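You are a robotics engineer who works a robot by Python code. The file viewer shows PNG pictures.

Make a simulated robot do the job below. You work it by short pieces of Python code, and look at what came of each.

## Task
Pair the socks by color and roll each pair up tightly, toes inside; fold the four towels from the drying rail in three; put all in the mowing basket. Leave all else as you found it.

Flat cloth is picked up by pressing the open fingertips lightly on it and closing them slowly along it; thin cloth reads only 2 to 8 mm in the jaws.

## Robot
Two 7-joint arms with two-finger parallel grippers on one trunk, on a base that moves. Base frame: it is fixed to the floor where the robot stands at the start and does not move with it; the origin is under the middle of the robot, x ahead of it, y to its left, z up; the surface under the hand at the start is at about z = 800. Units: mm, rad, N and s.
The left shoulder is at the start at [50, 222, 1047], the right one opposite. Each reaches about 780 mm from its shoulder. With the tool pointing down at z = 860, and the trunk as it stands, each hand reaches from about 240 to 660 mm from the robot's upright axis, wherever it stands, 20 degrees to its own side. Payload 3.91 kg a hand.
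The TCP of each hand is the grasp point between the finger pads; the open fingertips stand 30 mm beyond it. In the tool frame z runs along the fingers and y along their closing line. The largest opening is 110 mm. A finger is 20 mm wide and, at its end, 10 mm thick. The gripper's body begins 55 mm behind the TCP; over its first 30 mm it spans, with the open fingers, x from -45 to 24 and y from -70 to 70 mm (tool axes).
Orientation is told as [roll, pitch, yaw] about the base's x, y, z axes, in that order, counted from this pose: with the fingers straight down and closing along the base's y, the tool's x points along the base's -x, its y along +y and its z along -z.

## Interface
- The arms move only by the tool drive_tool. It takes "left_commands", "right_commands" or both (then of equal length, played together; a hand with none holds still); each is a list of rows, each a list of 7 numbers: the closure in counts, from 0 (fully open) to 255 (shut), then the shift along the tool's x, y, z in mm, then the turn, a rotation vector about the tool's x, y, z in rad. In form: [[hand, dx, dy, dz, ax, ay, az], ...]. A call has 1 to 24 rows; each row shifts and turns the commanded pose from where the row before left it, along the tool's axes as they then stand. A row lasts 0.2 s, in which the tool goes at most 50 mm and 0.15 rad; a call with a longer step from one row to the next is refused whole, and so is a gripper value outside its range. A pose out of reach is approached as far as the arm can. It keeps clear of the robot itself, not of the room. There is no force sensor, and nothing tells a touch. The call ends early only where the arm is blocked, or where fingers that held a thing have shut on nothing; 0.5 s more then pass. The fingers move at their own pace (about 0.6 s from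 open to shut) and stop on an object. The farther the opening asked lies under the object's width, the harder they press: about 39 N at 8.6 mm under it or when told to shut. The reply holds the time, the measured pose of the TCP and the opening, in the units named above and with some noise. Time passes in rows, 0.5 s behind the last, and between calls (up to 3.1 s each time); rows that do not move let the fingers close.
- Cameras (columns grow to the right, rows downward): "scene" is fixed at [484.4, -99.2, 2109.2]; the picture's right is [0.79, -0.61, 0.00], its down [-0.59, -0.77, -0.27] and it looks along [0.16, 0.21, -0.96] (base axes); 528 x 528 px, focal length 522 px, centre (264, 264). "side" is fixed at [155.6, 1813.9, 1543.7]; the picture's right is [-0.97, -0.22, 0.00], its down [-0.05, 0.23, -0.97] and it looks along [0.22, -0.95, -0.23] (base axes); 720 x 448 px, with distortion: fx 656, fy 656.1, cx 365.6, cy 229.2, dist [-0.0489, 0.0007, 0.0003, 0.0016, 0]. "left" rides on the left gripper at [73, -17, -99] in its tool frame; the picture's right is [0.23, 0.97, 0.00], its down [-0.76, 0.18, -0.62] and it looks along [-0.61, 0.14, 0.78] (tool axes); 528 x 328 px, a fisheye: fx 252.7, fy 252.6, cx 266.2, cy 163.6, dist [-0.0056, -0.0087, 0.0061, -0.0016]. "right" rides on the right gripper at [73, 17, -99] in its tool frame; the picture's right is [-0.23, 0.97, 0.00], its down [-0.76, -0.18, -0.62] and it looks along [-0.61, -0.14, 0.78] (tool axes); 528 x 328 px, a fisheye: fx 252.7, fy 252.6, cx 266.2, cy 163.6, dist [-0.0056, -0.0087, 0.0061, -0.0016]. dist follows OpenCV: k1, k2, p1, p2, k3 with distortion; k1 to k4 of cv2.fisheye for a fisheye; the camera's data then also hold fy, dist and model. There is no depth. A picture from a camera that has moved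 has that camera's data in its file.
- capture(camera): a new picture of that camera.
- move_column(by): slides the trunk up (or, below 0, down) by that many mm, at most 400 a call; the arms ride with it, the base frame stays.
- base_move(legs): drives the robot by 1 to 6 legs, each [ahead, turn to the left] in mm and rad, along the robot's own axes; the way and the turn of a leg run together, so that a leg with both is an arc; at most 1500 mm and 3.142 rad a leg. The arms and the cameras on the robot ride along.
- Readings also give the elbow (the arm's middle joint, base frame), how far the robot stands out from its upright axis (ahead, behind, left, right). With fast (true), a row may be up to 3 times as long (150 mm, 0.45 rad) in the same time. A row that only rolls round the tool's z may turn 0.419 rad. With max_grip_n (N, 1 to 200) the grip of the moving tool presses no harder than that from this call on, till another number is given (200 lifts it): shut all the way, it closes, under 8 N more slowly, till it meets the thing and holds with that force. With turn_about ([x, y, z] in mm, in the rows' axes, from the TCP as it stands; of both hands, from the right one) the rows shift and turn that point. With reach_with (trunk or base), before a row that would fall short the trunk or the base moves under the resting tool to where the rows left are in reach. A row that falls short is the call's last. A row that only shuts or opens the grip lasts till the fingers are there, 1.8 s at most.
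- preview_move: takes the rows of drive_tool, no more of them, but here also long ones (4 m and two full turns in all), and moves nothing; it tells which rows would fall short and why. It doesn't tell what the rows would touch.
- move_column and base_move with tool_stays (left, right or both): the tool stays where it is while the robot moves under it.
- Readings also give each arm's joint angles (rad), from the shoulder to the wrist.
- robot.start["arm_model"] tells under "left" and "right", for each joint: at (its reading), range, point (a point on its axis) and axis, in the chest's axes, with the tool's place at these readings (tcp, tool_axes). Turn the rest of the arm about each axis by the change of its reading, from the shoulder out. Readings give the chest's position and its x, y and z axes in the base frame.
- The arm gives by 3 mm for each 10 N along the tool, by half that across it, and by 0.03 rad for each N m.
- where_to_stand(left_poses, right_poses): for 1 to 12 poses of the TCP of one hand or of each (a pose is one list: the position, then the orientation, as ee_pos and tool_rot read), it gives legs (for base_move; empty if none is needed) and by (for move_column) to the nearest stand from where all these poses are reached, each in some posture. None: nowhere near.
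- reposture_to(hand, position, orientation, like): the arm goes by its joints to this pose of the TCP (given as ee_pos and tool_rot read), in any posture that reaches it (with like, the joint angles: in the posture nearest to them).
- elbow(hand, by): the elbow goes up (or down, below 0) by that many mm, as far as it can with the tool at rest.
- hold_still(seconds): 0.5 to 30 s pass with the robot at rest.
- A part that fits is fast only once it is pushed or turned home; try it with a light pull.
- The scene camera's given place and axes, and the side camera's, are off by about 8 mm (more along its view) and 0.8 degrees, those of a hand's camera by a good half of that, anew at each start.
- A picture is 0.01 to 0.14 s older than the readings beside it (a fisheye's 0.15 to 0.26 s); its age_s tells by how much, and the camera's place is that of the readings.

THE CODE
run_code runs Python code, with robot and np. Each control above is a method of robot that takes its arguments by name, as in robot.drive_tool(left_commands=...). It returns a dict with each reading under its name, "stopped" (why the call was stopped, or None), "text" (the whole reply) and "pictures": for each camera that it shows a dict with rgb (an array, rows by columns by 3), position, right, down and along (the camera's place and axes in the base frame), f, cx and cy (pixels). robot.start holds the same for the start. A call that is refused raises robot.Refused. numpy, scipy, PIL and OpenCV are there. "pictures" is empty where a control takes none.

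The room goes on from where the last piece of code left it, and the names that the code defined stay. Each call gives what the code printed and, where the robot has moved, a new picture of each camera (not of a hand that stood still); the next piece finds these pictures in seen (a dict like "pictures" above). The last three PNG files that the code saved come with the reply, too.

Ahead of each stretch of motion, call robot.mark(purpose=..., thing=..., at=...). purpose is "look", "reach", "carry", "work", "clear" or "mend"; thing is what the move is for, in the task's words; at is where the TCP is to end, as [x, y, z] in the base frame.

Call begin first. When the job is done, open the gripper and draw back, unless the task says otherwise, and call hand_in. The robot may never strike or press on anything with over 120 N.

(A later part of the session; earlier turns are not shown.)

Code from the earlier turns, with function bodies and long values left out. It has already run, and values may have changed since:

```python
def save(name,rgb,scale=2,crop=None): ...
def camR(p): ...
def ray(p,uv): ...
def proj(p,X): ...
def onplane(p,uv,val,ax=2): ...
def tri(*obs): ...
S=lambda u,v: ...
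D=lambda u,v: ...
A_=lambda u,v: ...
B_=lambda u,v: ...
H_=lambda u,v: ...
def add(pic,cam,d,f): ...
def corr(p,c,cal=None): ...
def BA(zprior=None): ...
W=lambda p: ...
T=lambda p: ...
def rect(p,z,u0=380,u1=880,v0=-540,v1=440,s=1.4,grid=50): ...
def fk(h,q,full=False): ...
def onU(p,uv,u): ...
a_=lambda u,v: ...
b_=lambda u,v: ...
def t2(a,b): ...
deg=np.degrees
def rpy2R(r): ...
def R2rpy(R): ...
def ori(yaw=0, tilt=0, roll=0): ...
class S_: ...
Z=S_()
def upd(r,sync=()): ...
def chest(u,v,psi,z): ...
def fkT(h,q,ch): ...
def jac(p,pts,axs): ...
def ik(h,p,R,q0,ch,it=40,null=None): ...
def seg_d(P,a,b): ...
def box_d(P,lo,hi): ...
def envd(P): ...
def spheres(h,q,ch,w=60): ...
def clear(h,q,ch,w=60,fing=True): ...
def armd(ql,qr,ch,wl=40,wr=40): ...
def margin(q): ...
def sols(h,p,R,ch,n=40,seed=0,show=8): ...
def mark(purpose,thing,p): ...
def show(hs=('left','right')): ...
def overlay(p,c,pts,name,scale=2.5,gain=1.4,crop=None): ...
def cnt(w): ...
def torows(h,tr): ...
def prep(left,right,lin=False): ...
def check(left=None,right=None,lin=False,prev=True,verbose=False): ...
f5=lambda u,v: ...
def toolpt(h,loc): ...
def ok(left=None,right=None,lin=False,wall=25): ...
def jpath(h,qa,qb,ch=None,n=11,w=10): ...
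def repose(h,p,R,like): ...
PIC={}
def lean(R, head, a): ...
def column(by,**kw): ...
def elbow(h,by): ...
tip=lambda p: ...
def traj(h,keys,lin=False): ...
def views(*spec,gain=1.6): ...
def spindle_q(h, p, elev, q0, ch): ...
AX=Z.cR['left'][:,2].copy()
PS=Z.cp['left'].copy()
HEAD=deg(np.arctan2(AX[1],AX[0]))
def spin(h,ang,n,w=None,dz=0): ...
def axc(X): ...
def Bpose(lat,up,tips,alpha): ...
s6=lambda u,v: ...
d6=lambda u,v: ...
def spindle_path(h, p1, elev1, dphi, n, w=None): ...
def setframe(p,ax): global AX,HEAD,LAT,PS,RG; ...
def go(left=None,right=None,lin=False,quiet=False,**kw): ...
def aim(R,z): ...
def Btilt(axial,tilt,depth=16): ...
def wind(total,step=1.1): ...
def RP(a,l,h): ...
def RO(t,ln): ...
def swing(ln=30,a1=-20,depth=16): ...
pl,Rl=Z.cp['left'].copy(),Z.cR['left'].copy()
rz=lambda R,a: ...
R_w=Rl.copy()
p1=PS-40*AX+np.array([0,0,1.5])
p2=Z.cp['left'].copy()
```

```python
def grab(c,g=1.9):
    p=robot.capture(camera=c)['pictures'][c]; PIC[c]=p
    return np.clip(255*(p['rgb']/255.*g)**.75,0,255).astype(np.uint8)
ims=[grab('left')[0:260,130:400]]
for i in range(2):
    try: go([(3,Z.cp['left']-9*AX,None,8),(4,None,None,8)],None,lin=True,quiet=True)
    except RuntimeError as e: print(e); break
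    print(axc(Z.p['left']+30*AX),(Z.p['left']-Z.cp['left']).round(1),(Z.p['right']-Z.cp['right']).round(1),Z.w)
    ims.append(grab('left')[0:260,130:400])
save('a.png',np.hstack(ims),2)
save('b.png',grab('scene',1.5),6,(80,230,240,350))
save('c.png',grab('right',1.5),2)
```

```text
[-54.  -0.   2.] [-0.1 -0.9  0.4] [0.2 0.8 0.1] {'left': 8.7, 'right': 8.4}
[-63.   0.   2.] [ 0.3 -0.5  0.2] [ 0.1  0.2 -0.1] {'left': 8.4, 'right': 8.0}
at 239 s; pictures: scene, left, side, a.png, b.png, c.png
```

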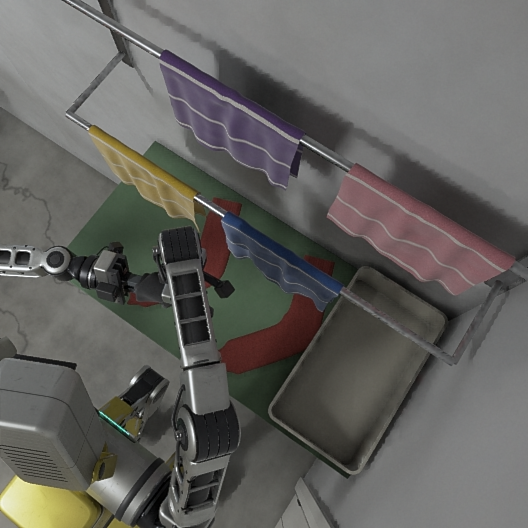

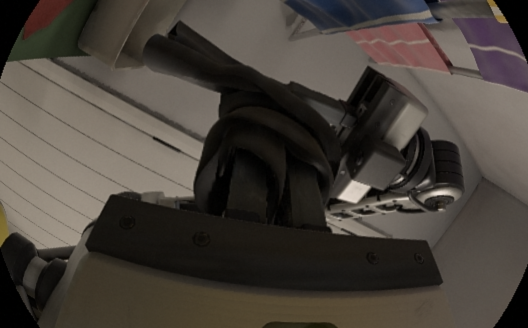

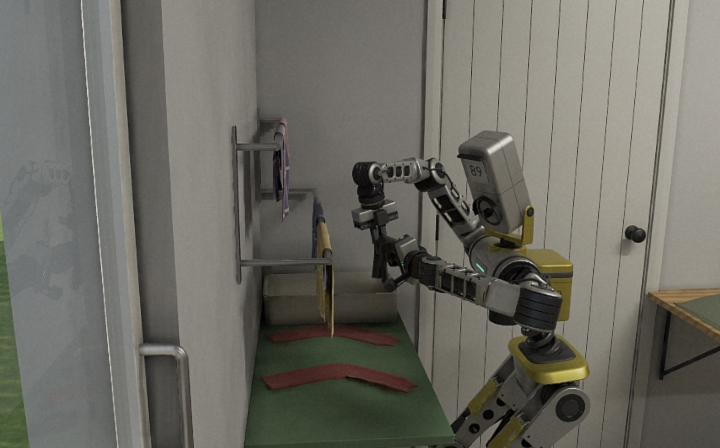

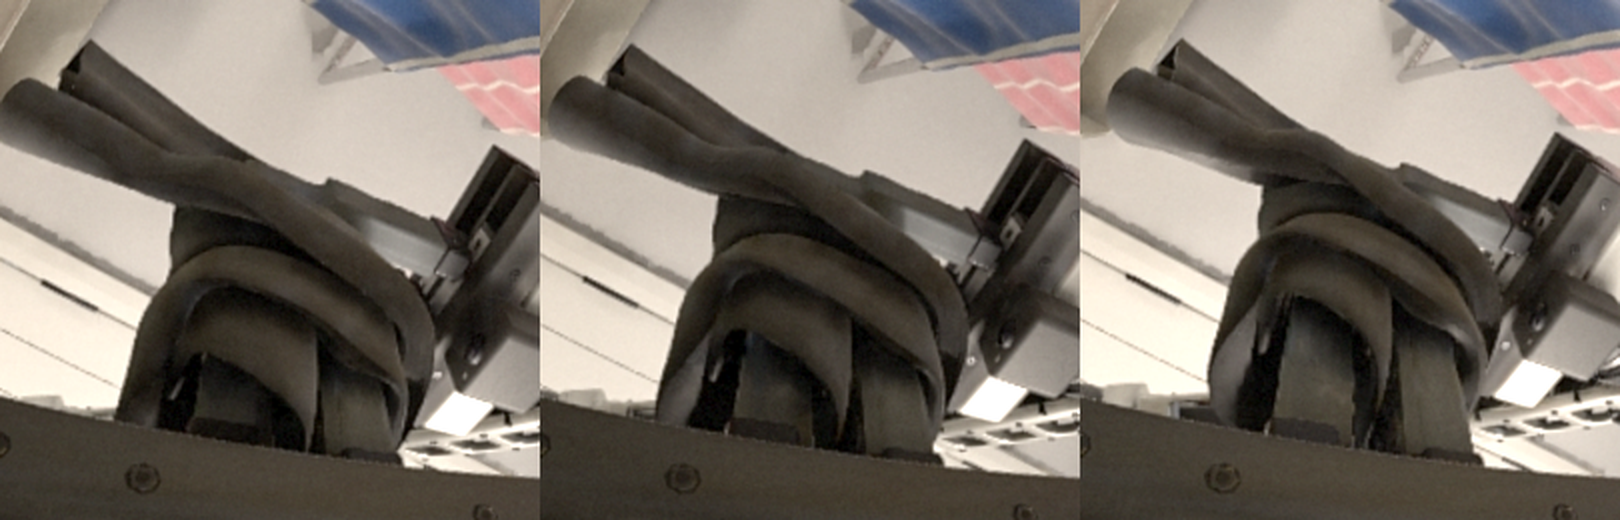

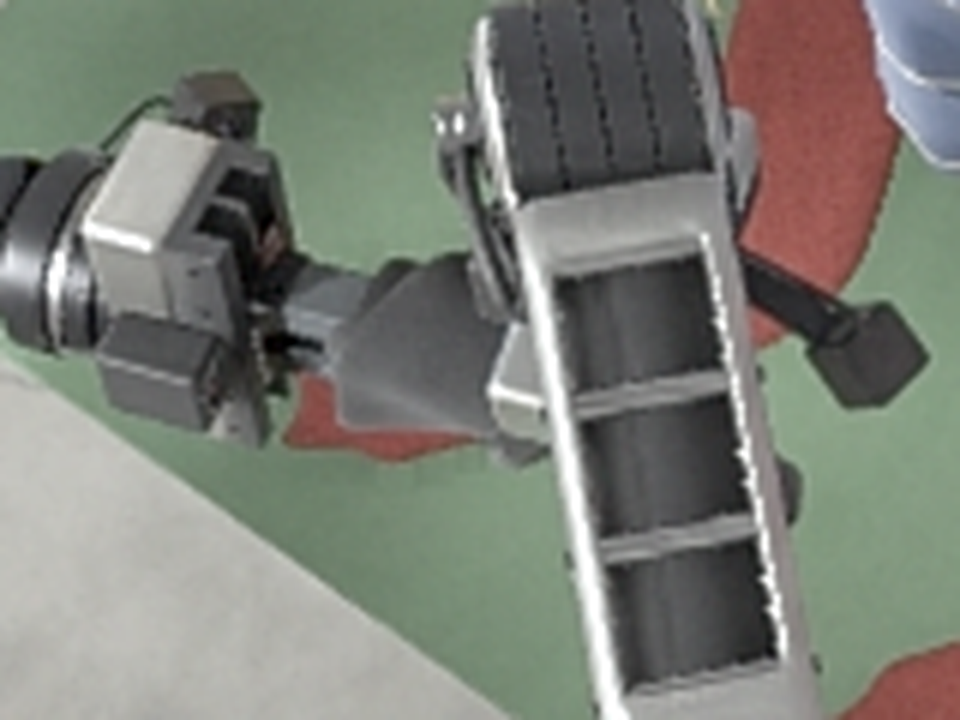

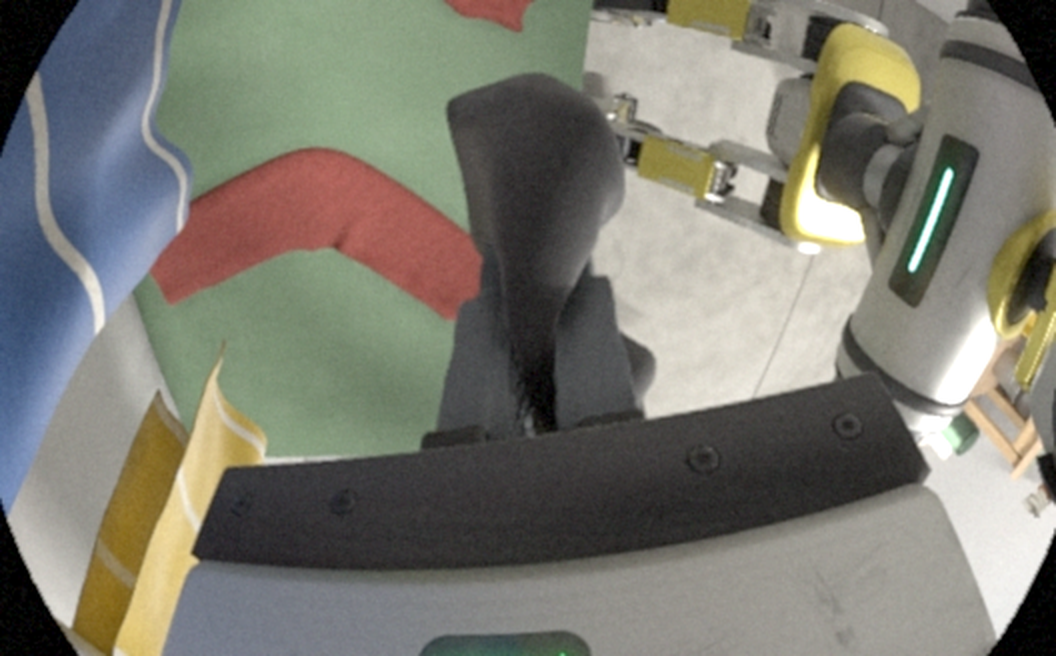

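```python
pr=Z.cp['right'].copy()
mark('reach','black sock roll',pr-28*AX)
go(None,[(3,None,None,60),(6,pr-28*AX,None,60),(9,None,None,0),(11,None,None,0)],lin=True,max_grip_n=20)
save('a.png',grab('left'),2); save('b.png',grab('scene',1.5),6,(80,230,240,350)); save('c.png',grab('right',1.5),2)
```

```text
right p [ 510.5   15.7 1125.6] err [ 1.4 -0.5 -0.5] [-0.003 -0.004 -0.004] w 14.8 q [ 2.51 -0.17 -2.2   0.98 -0.3   1.82  2.1 ] elb [ 352. -180. 1274.]
chest [ 124.7  -21.5 1045.7] psi -0.8 t 244.4 stopped None
at 246 s; pictures: scene, right, side, a.png, b.png, c.png
```

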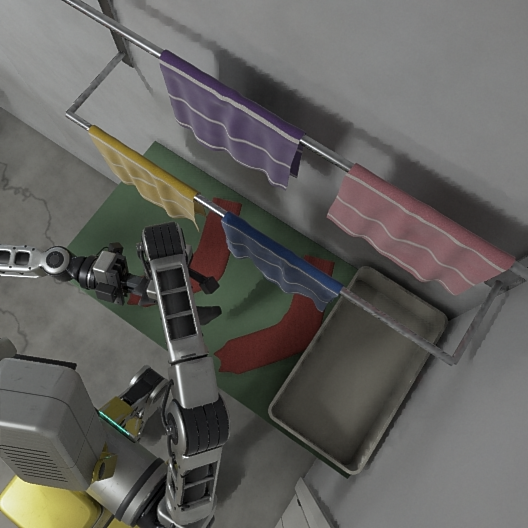

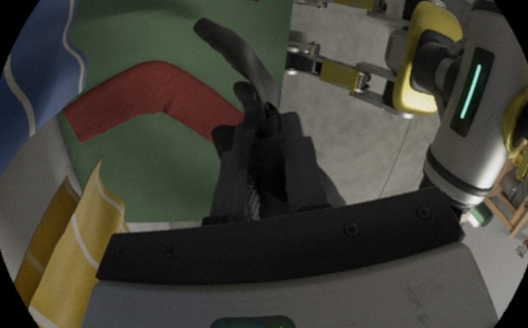

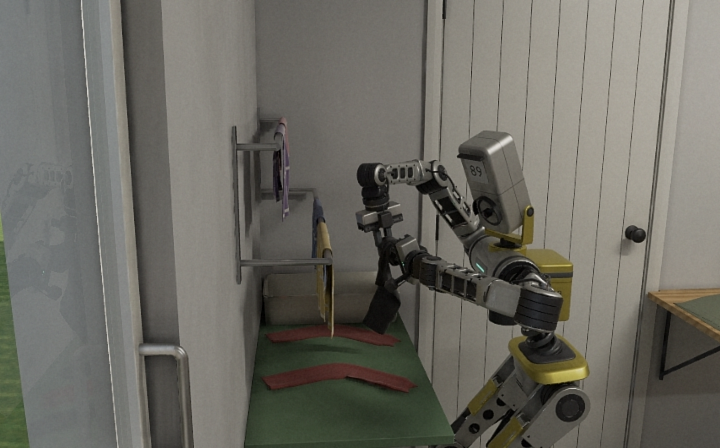

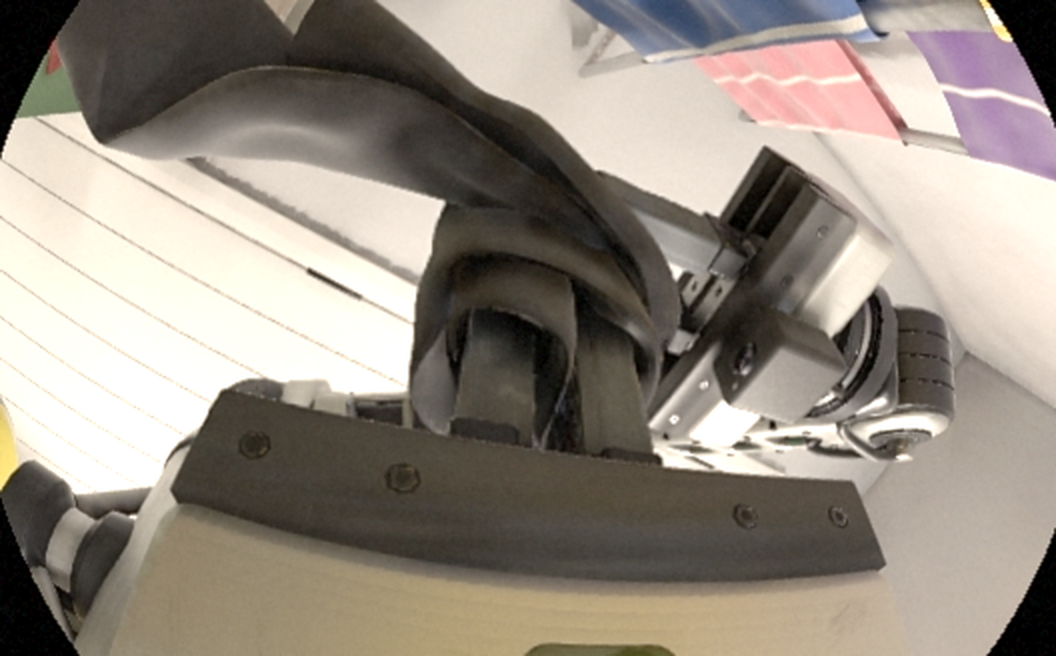

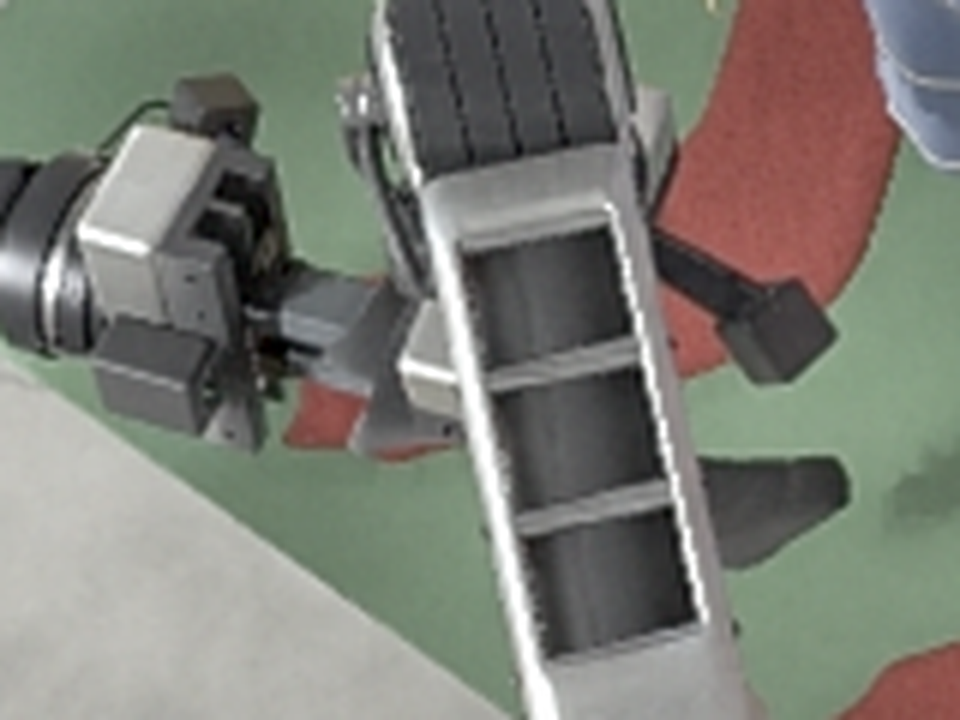

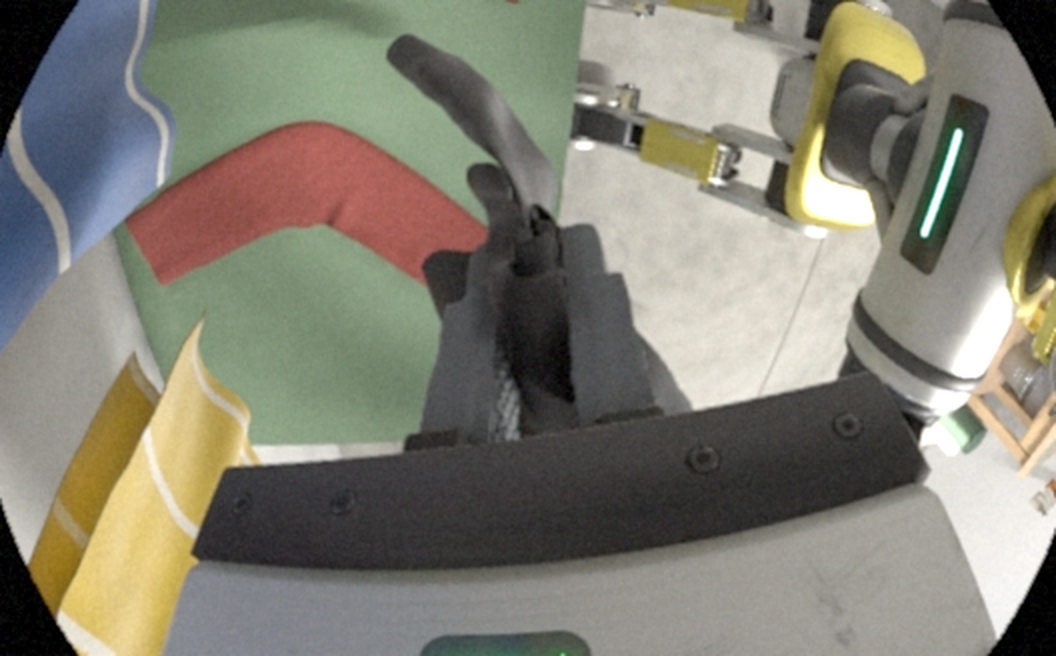

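```python
save('a.png',grab('side',1.9),6,(320,200,440,350)); save('b.png',grab('left',1.9),2); save('c.png',grab('right',2.2),4,(150,0,400,230))
```

```text
at 246 s; pictures: a.png, b.png, c.png
```

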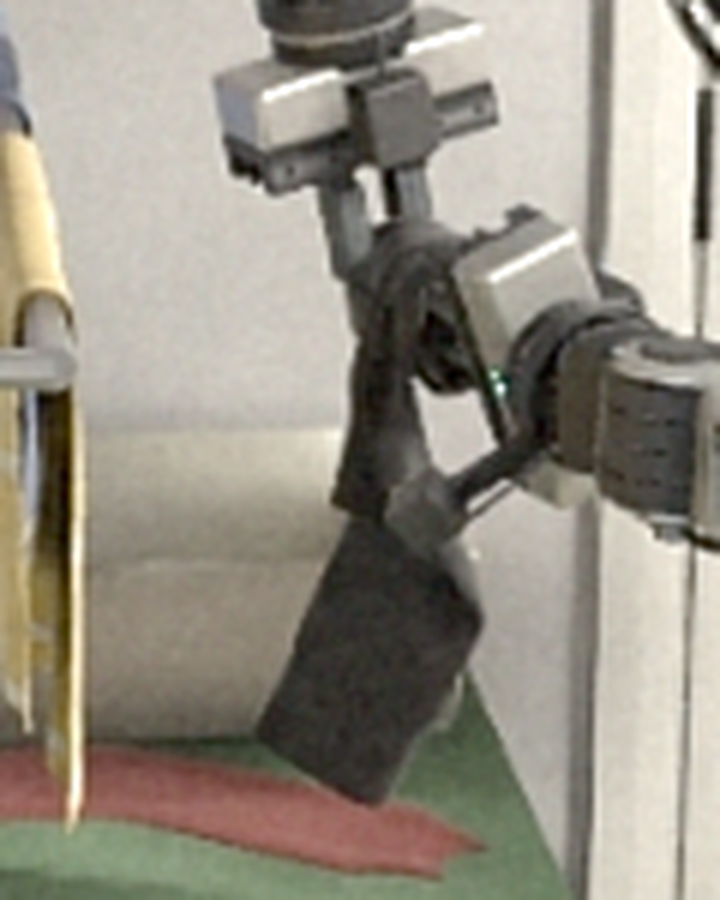

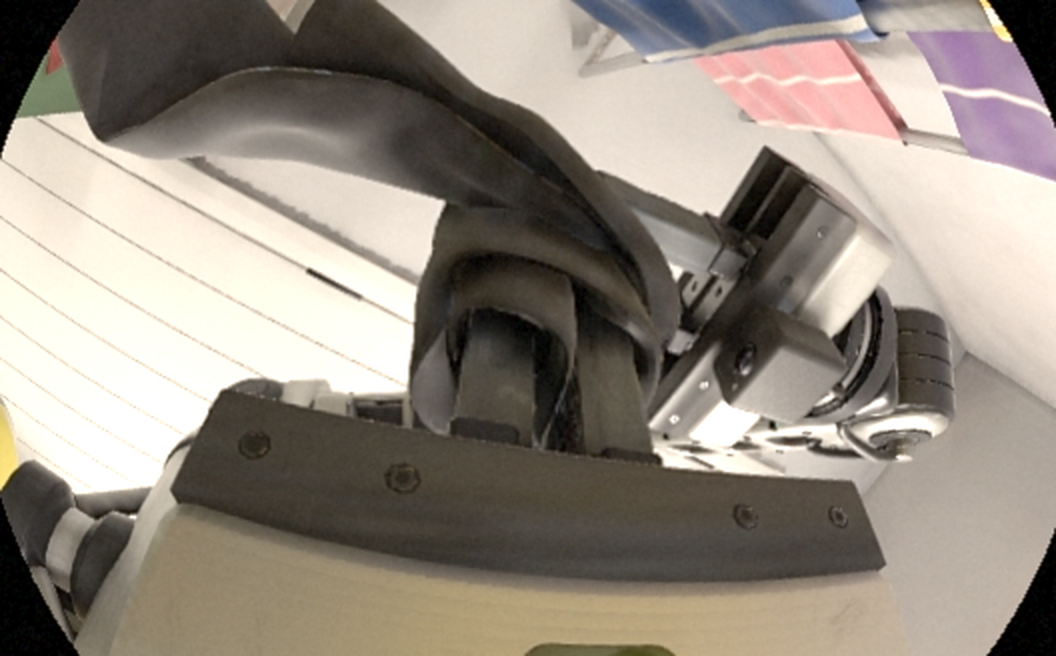

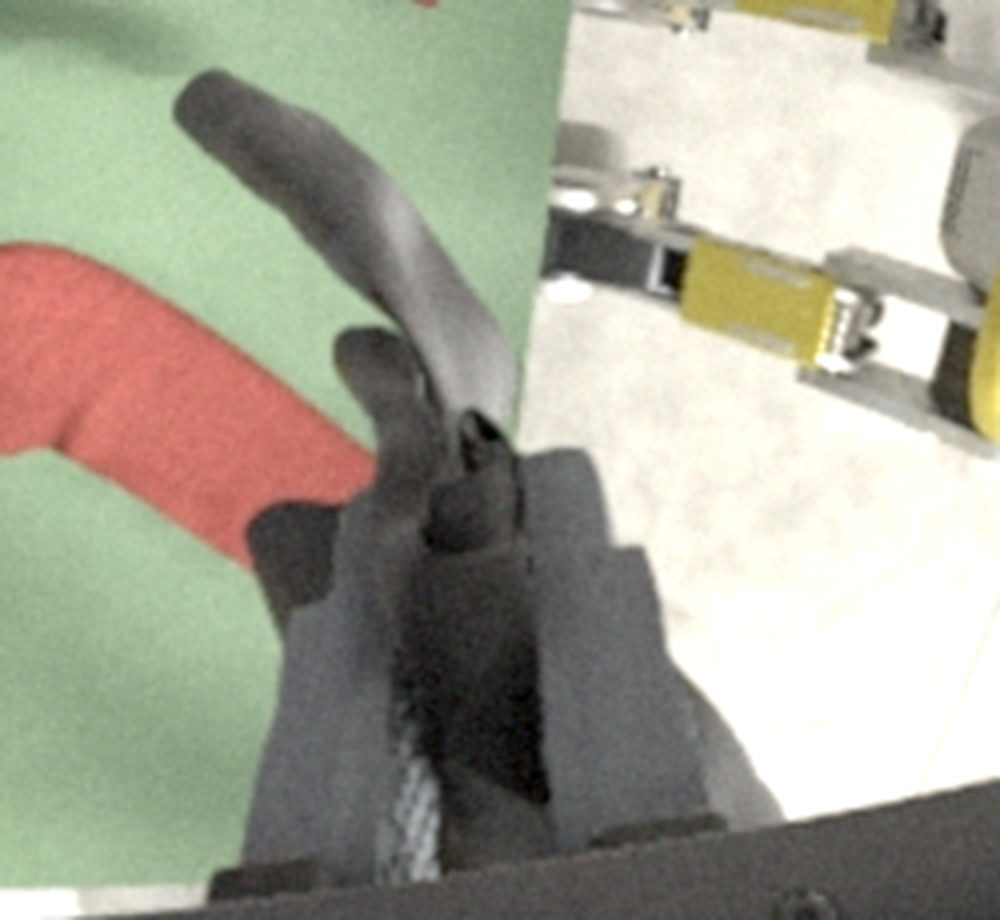

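```python
x,e=spindle_q('left',Z.cp['left'],0,Z.q['left'][:4],Z.chest); zz=fkT('left',np.r_[x,0,0,0],Z.chest)[1][:,2]
print(x.round(2),e,deg(np.arctan2(zz[1],zz[0])),fkT('left',np.r_[x,0,0,0],Z.chest)[2][3].round())
pr=Z.cp['right'].copy()
k=[(3,pr+14*AX,None,0),(9,pr+72*AX,None,0)]
ok(None,k)
mark('mend','black sock roll',pr+72*AX)
go(None,k)
show(('left',))
save('a.png',grab('left'),2); save('b.png',grab('scene',1.5),5,(80,220,280,370)); save('c.png',grab('side',1.9),6,(320,200,440,350))
```

```text
[ 2.37  1.29 -2.11  2.44] 1.2740728053495156e-15 -63.449347072220434 [ 259.  480. 1111.]
right n 9 step 12 mm 0.000 rad ikerr 0.1 marg 0.18 q [ 2.52 -0.01 -2.25  1.09 -0.37  1.81  2.  ] elb [ 355. -228. 1280.] {}
arm-arm 13
every row is in reach
right p [ 532.2  -52.  1125.6] err [-0.3 -0.2 -0.5] [ 0.001  0.    -0.004] w 11.8 q [ 2.52 -0.   -2.24  1.09 -0.38  1.81  2.01] elb [ 356. -230. 1280.]
chest [ 124.7  -21.5 1045.7] psi -0.8 t 248.7 stopped None
left p [ 489.6   60.5 1116.8] err [ 0.  -0.2 -0.1] [-0.002 -0.001  0.001] w 8.4 q [ 2.28  1.28 -2.05  2.35 -2.88 -0.2  -2.76] elb [ 265.  479. 1106.]
chest [ 124.7  -21.5 1045.7] psi -0.8 t 248.7 stopped None
at 250 s; pictures: scene, right, side, a.png, b.png, c.png
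```

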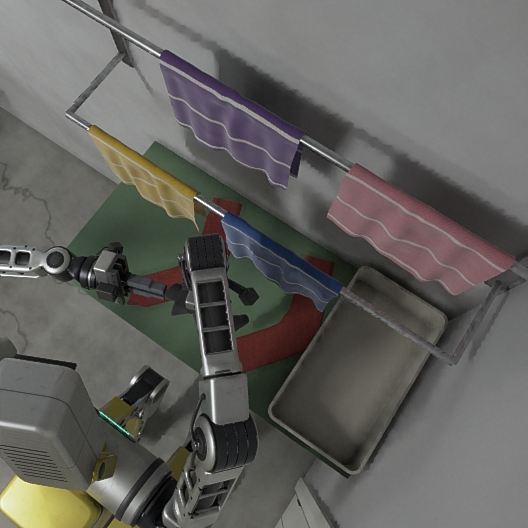

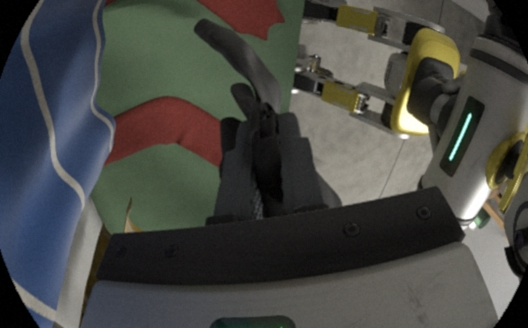

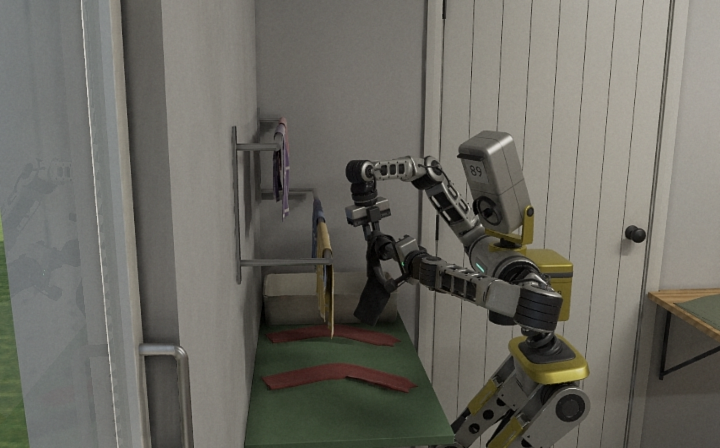

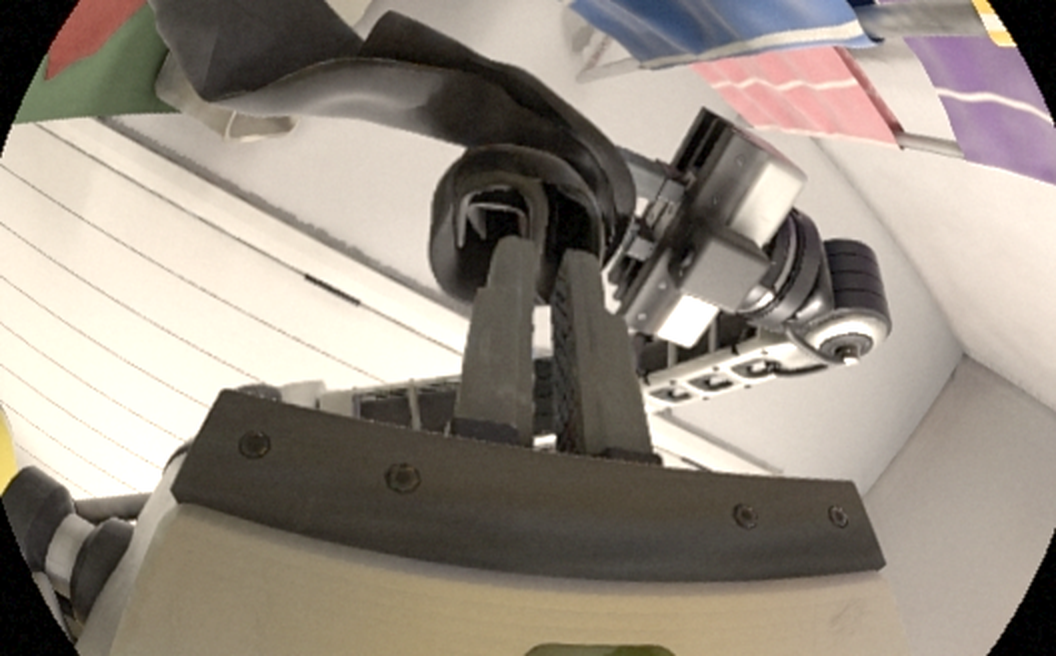

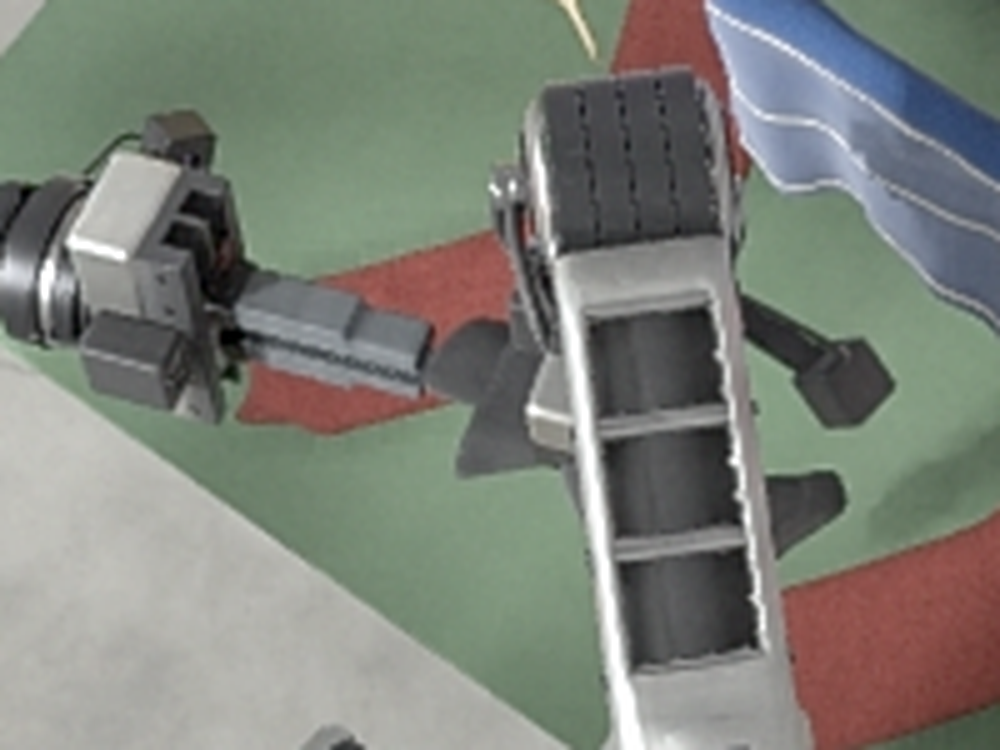

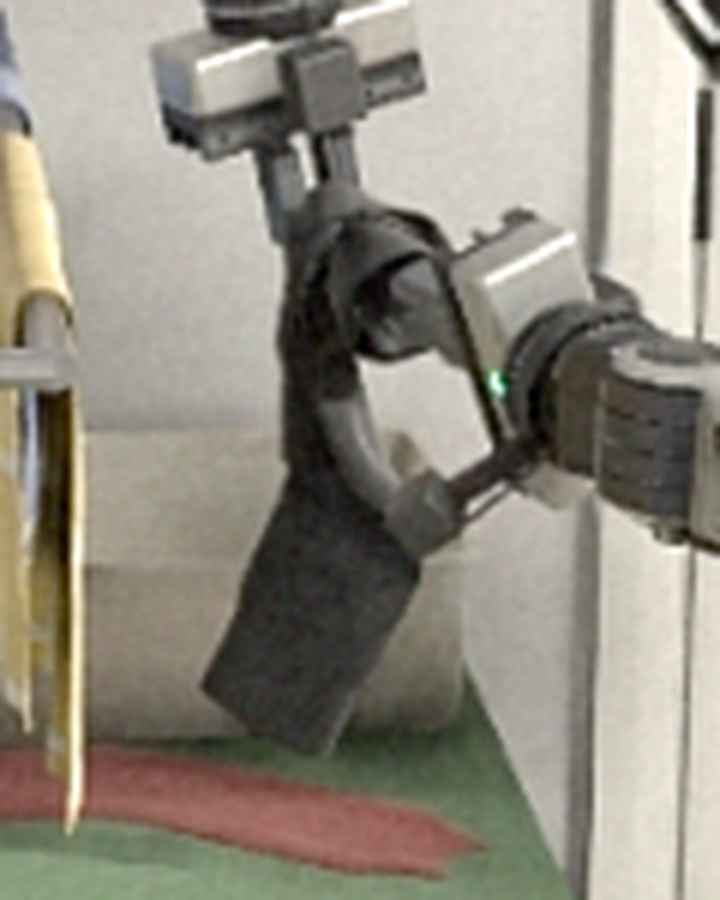

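```python
P0=Z.cp['left'].copy()
x,e=spindle_q('left',P0,0,Z.q['left'][:4],Z.chest)
for s in np.arange(2.0,5.9,.25):
    R=fkT('left',np.r_[x,s/2,0,s/2],Z.chest)[1]; print(round(s,2),'x',R[:,0].round(2),'y',R[:,1].round(2))
cl=corr(PIC['left'],'left'); cs=corr(PIC['scene'],'scene'); cd=corr(PIC['side'],'side')
# near tip of the core, flare corner (scene crop 80,220 x5)
for nm,px,z in (('core tip',(428,375),1120),('core +lat',(480,322),1125),('flare',(458,470),1125)):
    X=T(onplane(cs,[[80+px[0]/5-.4,220+px[1]/5-.4]],z)[0]); print(nm,axc(X))
print('right',axc(Z.p['right']))
```

```text
2.0 x [-0.1  -0.05 -0.99] y [ 0.89  0.44 -0.11]
2.25 x [-0.32 -0.16 -0.94] y [ 0.84  0.42 -0.35]
2.5 x [-0.51 -0.26 -0.82] y [ 0.73  0.37 -0.57]
2.75 x [-0.68 -0.34 -0.65] y [ 0.58  0.29 -0.76]
3.0 x [-0.8  -0.4  -0.44] y [ 0.4  0.2 -0.9]
3.25 x [-0.87 -0.44 -0.21] y [ 0.19  0.09 -0.98]
3.5 x [-0.89 -0.45  0.04] y [-0.04 -0.02 -1.  ]
3.75 x [-0.86 -0.43  0.29] y [-0.26 -0.13 -0.96]
4.0 x [-0.77 -0.38  0.51] y [-0.46 -0.23 -0.86]
4.25 x [-0.63 -0.31  0.71] y [-0.64 -0.32 -0.7 ]
4.5 x [-0.45 -0.23  0.86] y [-0.77 -0.39 -0.51]
4.75 x [-0.25 -0.12  0.96] y [-0.86 -0.43 -0.28]
5.0 x [-0.03 -0.01  1.  ] y [-0.89 -0.45 -0.03]
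5.25 x [0.2  0.1  0.98] y [-0.87 -0.44  0.22]
5.5 x [0.41 0.2  0.89] y [-0.8  -0.4   0.45]
5.75 x [0.59 0.29 0.75] y [-0.67 -0.34  0.66]
core tip [-64.  -5.   5.]
core +lat [-49.  19.  10.]
flare [-40. -39.  10.]
right [26.  4. 10.]
at 250 s; pictures: none, as the robot has not moved
```

```python
qL=np.r_[x,2.63,0,2.62]; pL,RL,_,_=fkT('left',qL,Z.chest)
PS0,AX0=PS.copy(),AX.copy()
setframe(P0,RL[:,2]); print(PS,AX,HEAD)
Rr=RO(0,12)
def rgrip(a,l=0,h=0,R=None):
    R=Rr if R is None else R
    return RP(a,l,h)-11*R[:,2]
k=[(5,rgrip(108,3),Rr,0)]
ok(None,k)
go(None,k)
repose('left',P0,RL,qL)
save('a.png',grab('left'),2); save('b.png',grab('scene',1.5),5,(80,220,280,370)); save('c.png',grab('side',1.9),6,(320,200,440,350))
```

```text
[ 489.51991836   60.68163472 1116.9       ] [ 0.44720206 -0.89443296  0.        ] -63.43568757573563
right n 5 step 6 mm 0.026 rad ikerr 0.1 marg 0.13 q [ 2.45 -0.03 -2.24  0.97 -0.45  1.87  1.83] elb [ 370. -222. 1267.] {'blue': (26, 5)}
arm-arm 79
every row is in reach
right p [ 556.2  -60.2 1127.1] err [ 0.2  0.2 -0.6] [-0.001  0.001 -0.002] w 11.8 q [ 2.45 -0.03 -2.24  0.96 -0.46  1.88  1.84] elb [ 371. -222. 1267.]
chest [ 124.9  -21.4 1045.7] psi -0.8 t 251.1 stopped None
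miss [ 0.3  0.2 -0.3] [-0.004  0.002  0.001] []
left p [ 489.8   60.8 1116.6] err [0. 0. 0.] [0. 0. 0.] w 8.4 q [ 2.36  1.29 -2.1   2.44  2.7   0.    2.55] elb [ 259.  480. 1110.]
chest [ 124.8  -21.4 1045.8] psi -0.8 t 258.7 stopped None
at 259 s; pictures: scene, right, left, side, a.png, b.png, c.png
```

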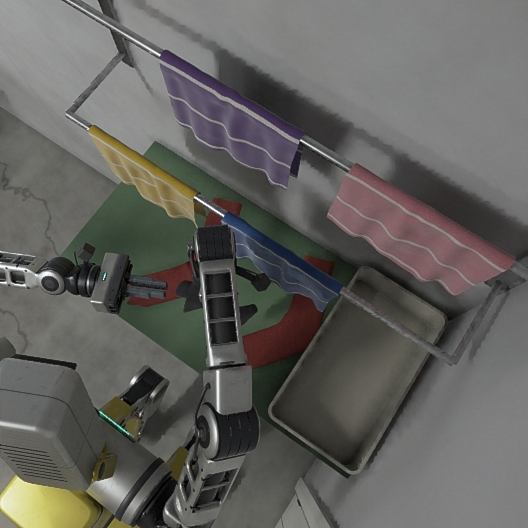

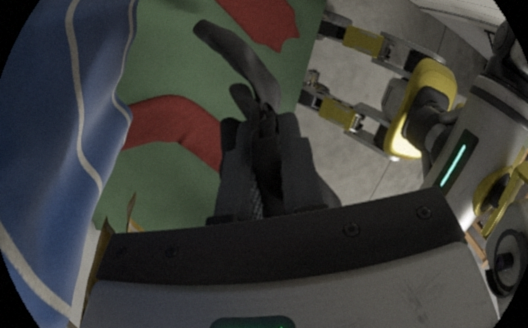

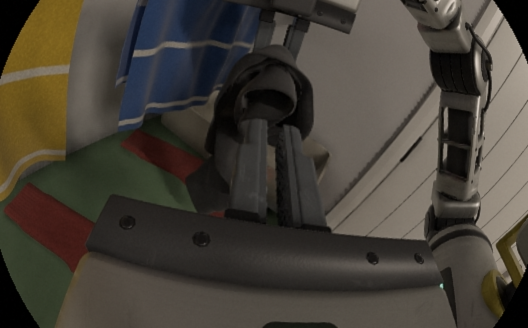

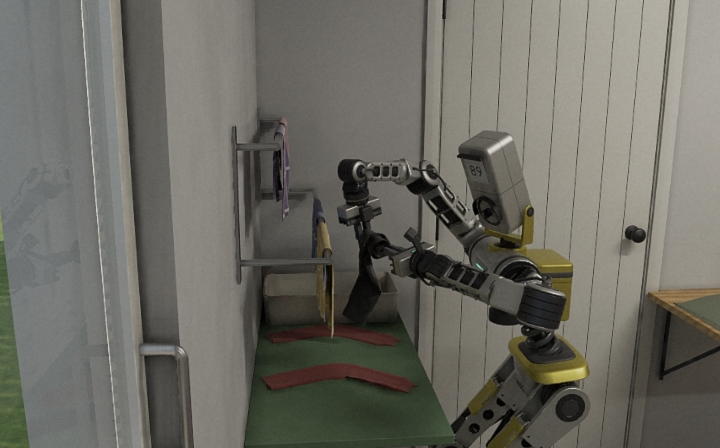

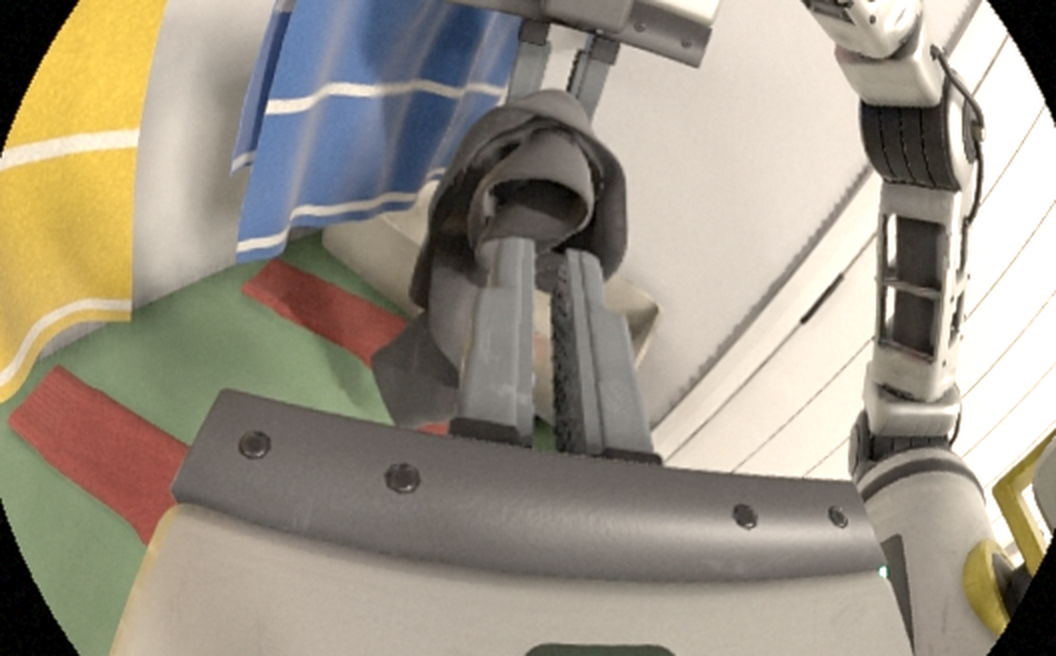

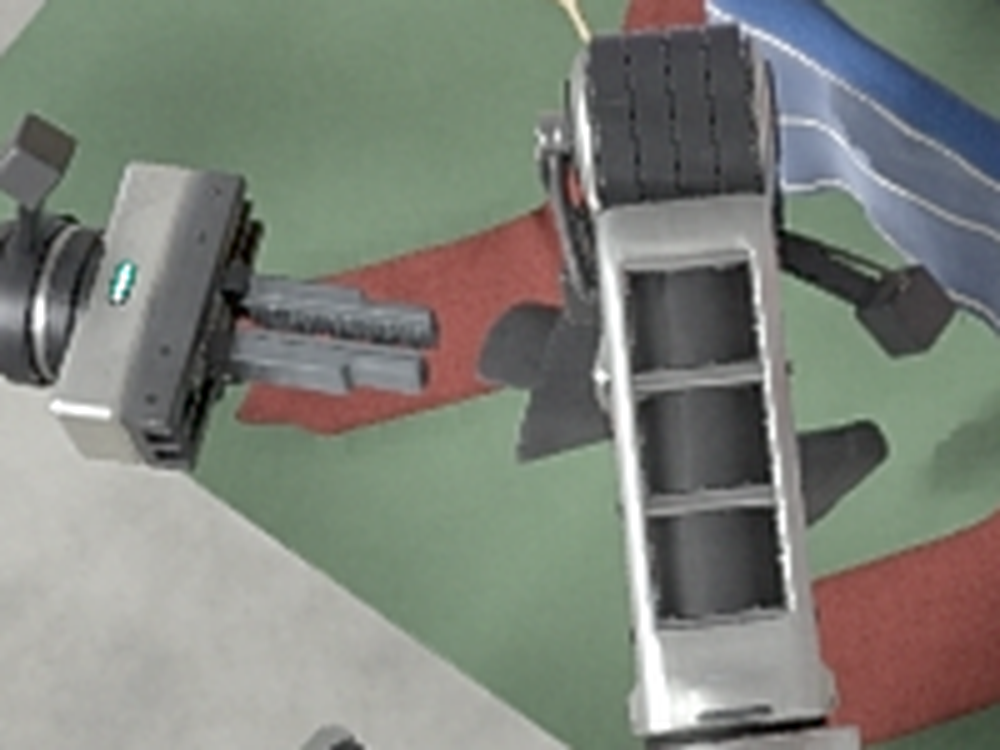

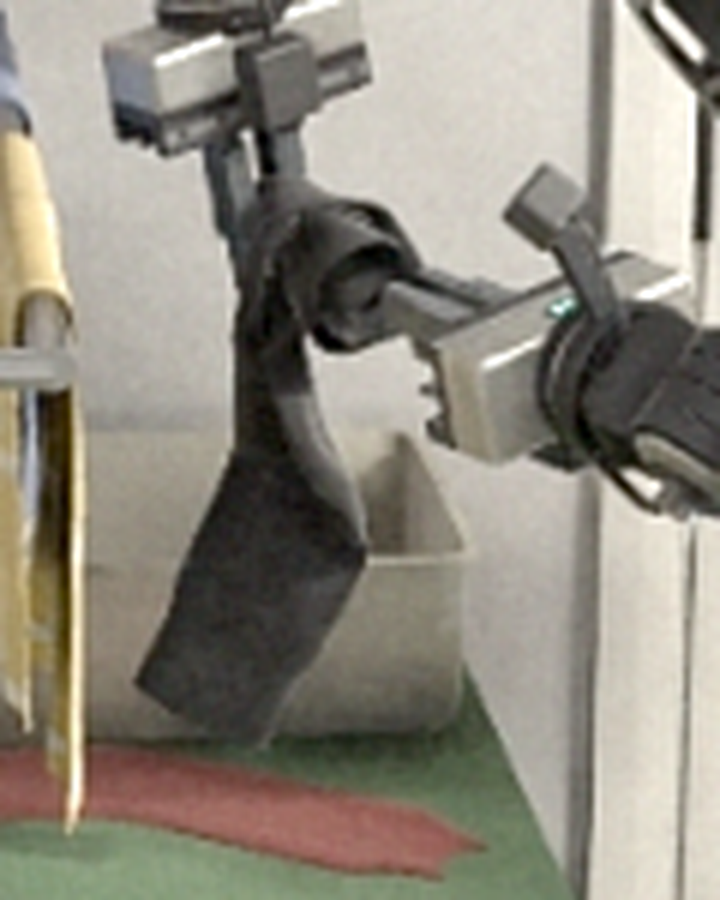

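```python
kr=[(2,None,None,0),(9,rgrip(23,4),Rr,0),(10,None,None,0)]
kl=[(3,None,None,92),(10,None,None,92)]
ok(kl,kr)
mark('mend','black sock roll',kr[1][1])
go(kl,kr)
save('a.png',grab('left'),2); save('b.png',grab('scene',1.5),5,(80,220,280,370)); save('c.png',grab('side',1.9),6,(320,200,440,350))
```

```text
left n 10 step 0 mm 0.000 rad ikerr 0.0 marg 0.07 q [ 2.36  1.29 -2.1   2.44  2.7   0.    2.55] elb [ 259.  480. 1110.] {}
right n 10 step 18 mm 0.000 rad ikerr 0.0 marg 0.13 q [ 2.47 -0.19 -2.17  0.91 -0.36  1.87  1.98] elb [ 360. -175. 1266.] {'blue': (26, 2)}
arm-arm 37
every row is in reach
left p [ 489.7   60.8 1116.7] err [-0.1 -0.1  0.1] [-0.    -0.     0.001] w 92.3 q [ 2.36  1.29 -2.1   2.44  2.7   0.    2.55] elb [ 259.  480. 1109.]
right p [ 519.    16.4 1127.3] err [ 0.1  0.3 -0.4] [-0.001  0.001 -0.004] w 11.8 q [ 2.47 -0.19 -2.15  0.91 -0.38  1.87  1.99] elb [ 362. -175. 1265.]
chest [ 124.7  -21.5 1045.9] psi -0.8 t 261.6 stopped None
at 262 s; pictures: scene, right, left, side, a.png, b.png, c.png
```

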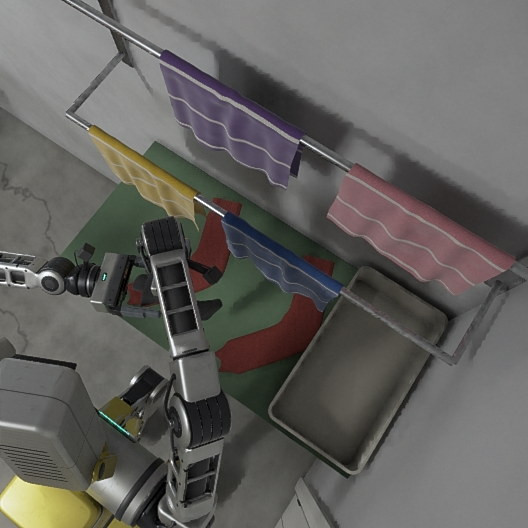

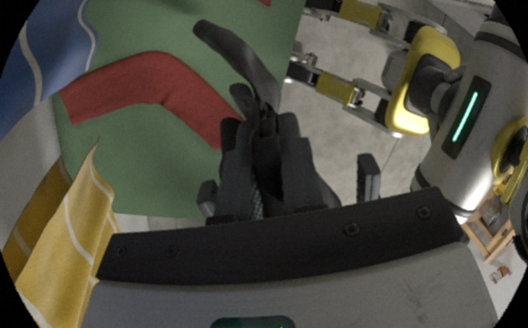

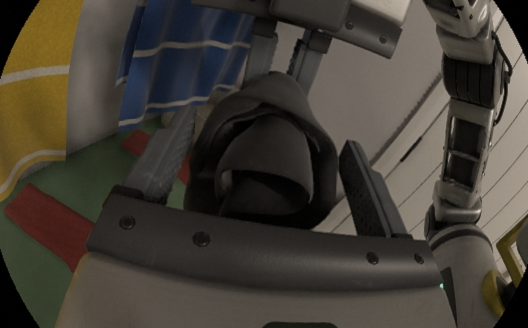

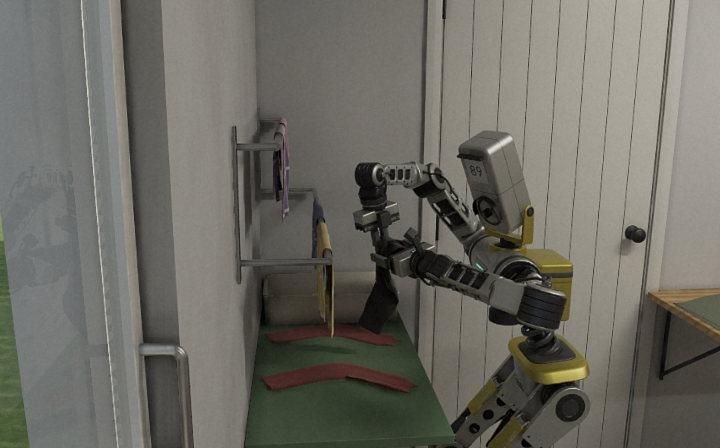

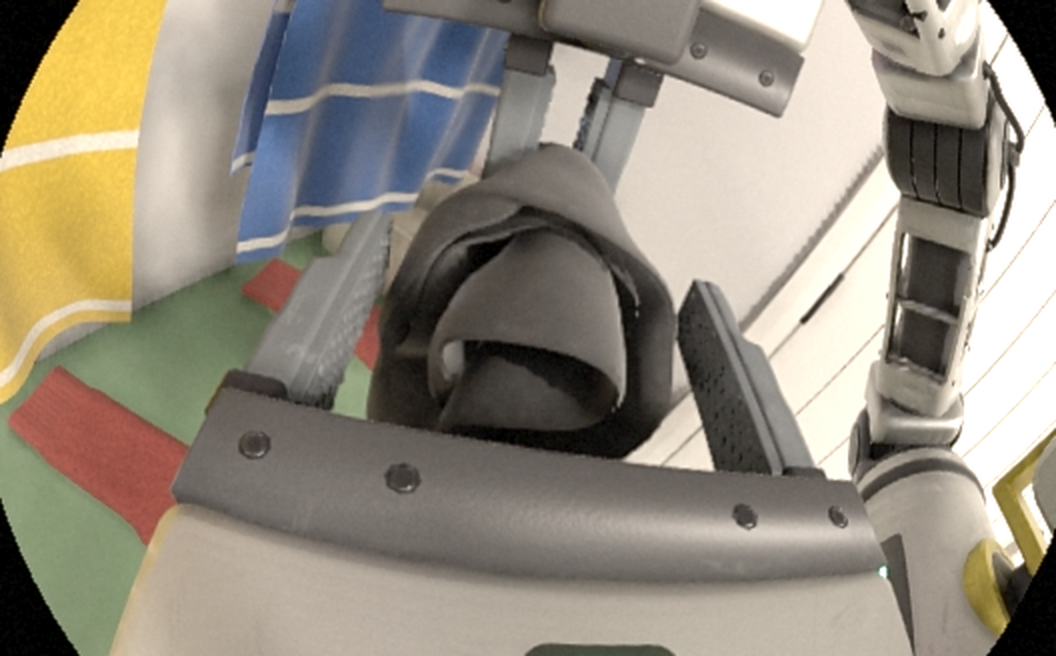

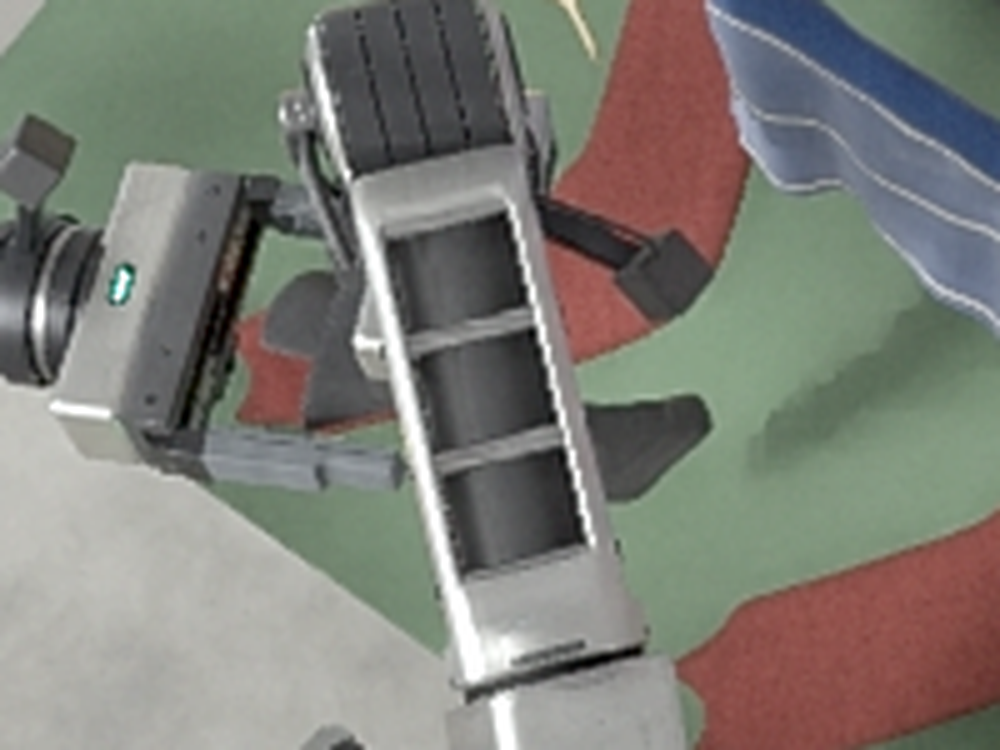

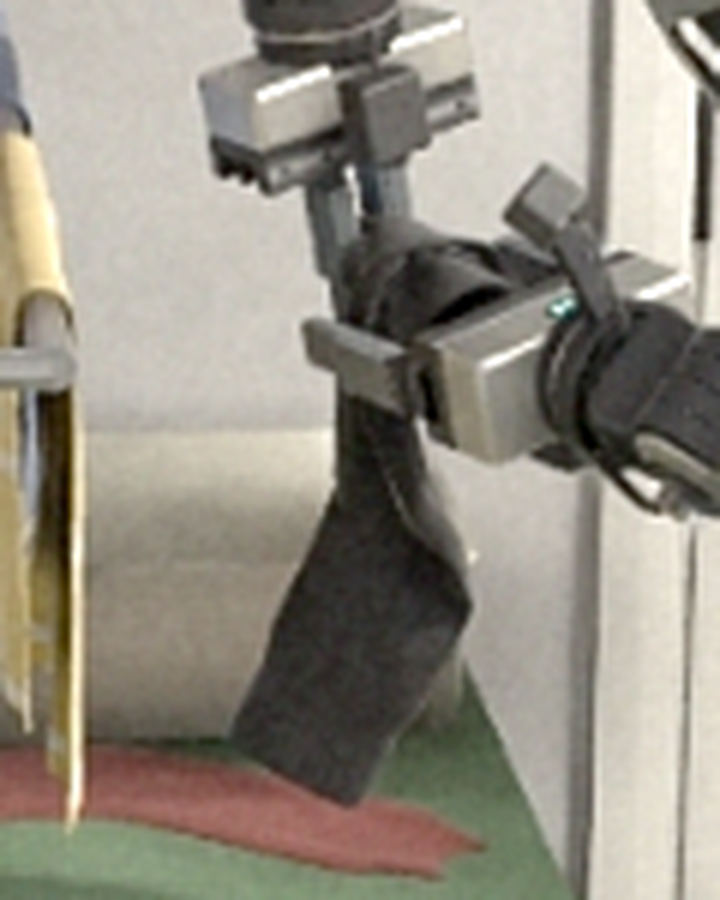

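```python
go([(4,None,None,0),(7,None,None,0)],None,lin=True,max_grip_n=30)
ks=[(3,RP(22,5,13),RO(0,12),84),(7,RP(10,4,18),RO(24,6),96),(11,RP(8,4,6),RO(50,2),100),(15,RP(0,4,-26),RO(76,0),100),(18,RP(-10,4,-62),RO(90,0),90)]
ok(None,ks)
go(None,ks,max_grip_n=200)
save('a.png',grab('right',1.5),2); save('b.png',grab('left'),2); save('c.png',grab('side',1.9),6,(320,200,440,350))
```

```text
left p [ 491.5   62.4 1116.3] err [ 1.7  1.5 -0.3] [ 0.004 -0.005  0.004] w 11.0 q [ 2.36  1.29 -2.1   2.43  2.69 -0.    2.55] elb [ 259.  480. 1109.]
chest [ 124.6  -21.4 1045.9] psi -0.8 t 266.1 stopped None
right n 18 step 14 mm 0.115 rad ikerr 0.0 marg 0.13 q [ 1.72  0.49 -1.74  1.62  0.21  0.94  1.44] elb [ 439. -371. 1083.] {'blue': (23, 15)}
arm-arm 18
every row is in reach
right p [ 501.8   44.6 1055.1] err [-0.2  0.   0.2] [-0.001  0.001 -0.001] w 90.8 q [ 1.71  0.5  -1.73  1.62  0.19  0.94  1.45] elb [ 439. -372. 1081.]
chest [ 124.7  -21.3 1046.3] psi -0.8 t 271.1 stopped None
at 272 s; pictures: scene, right, left, side, a.png, b.png, c.png
```

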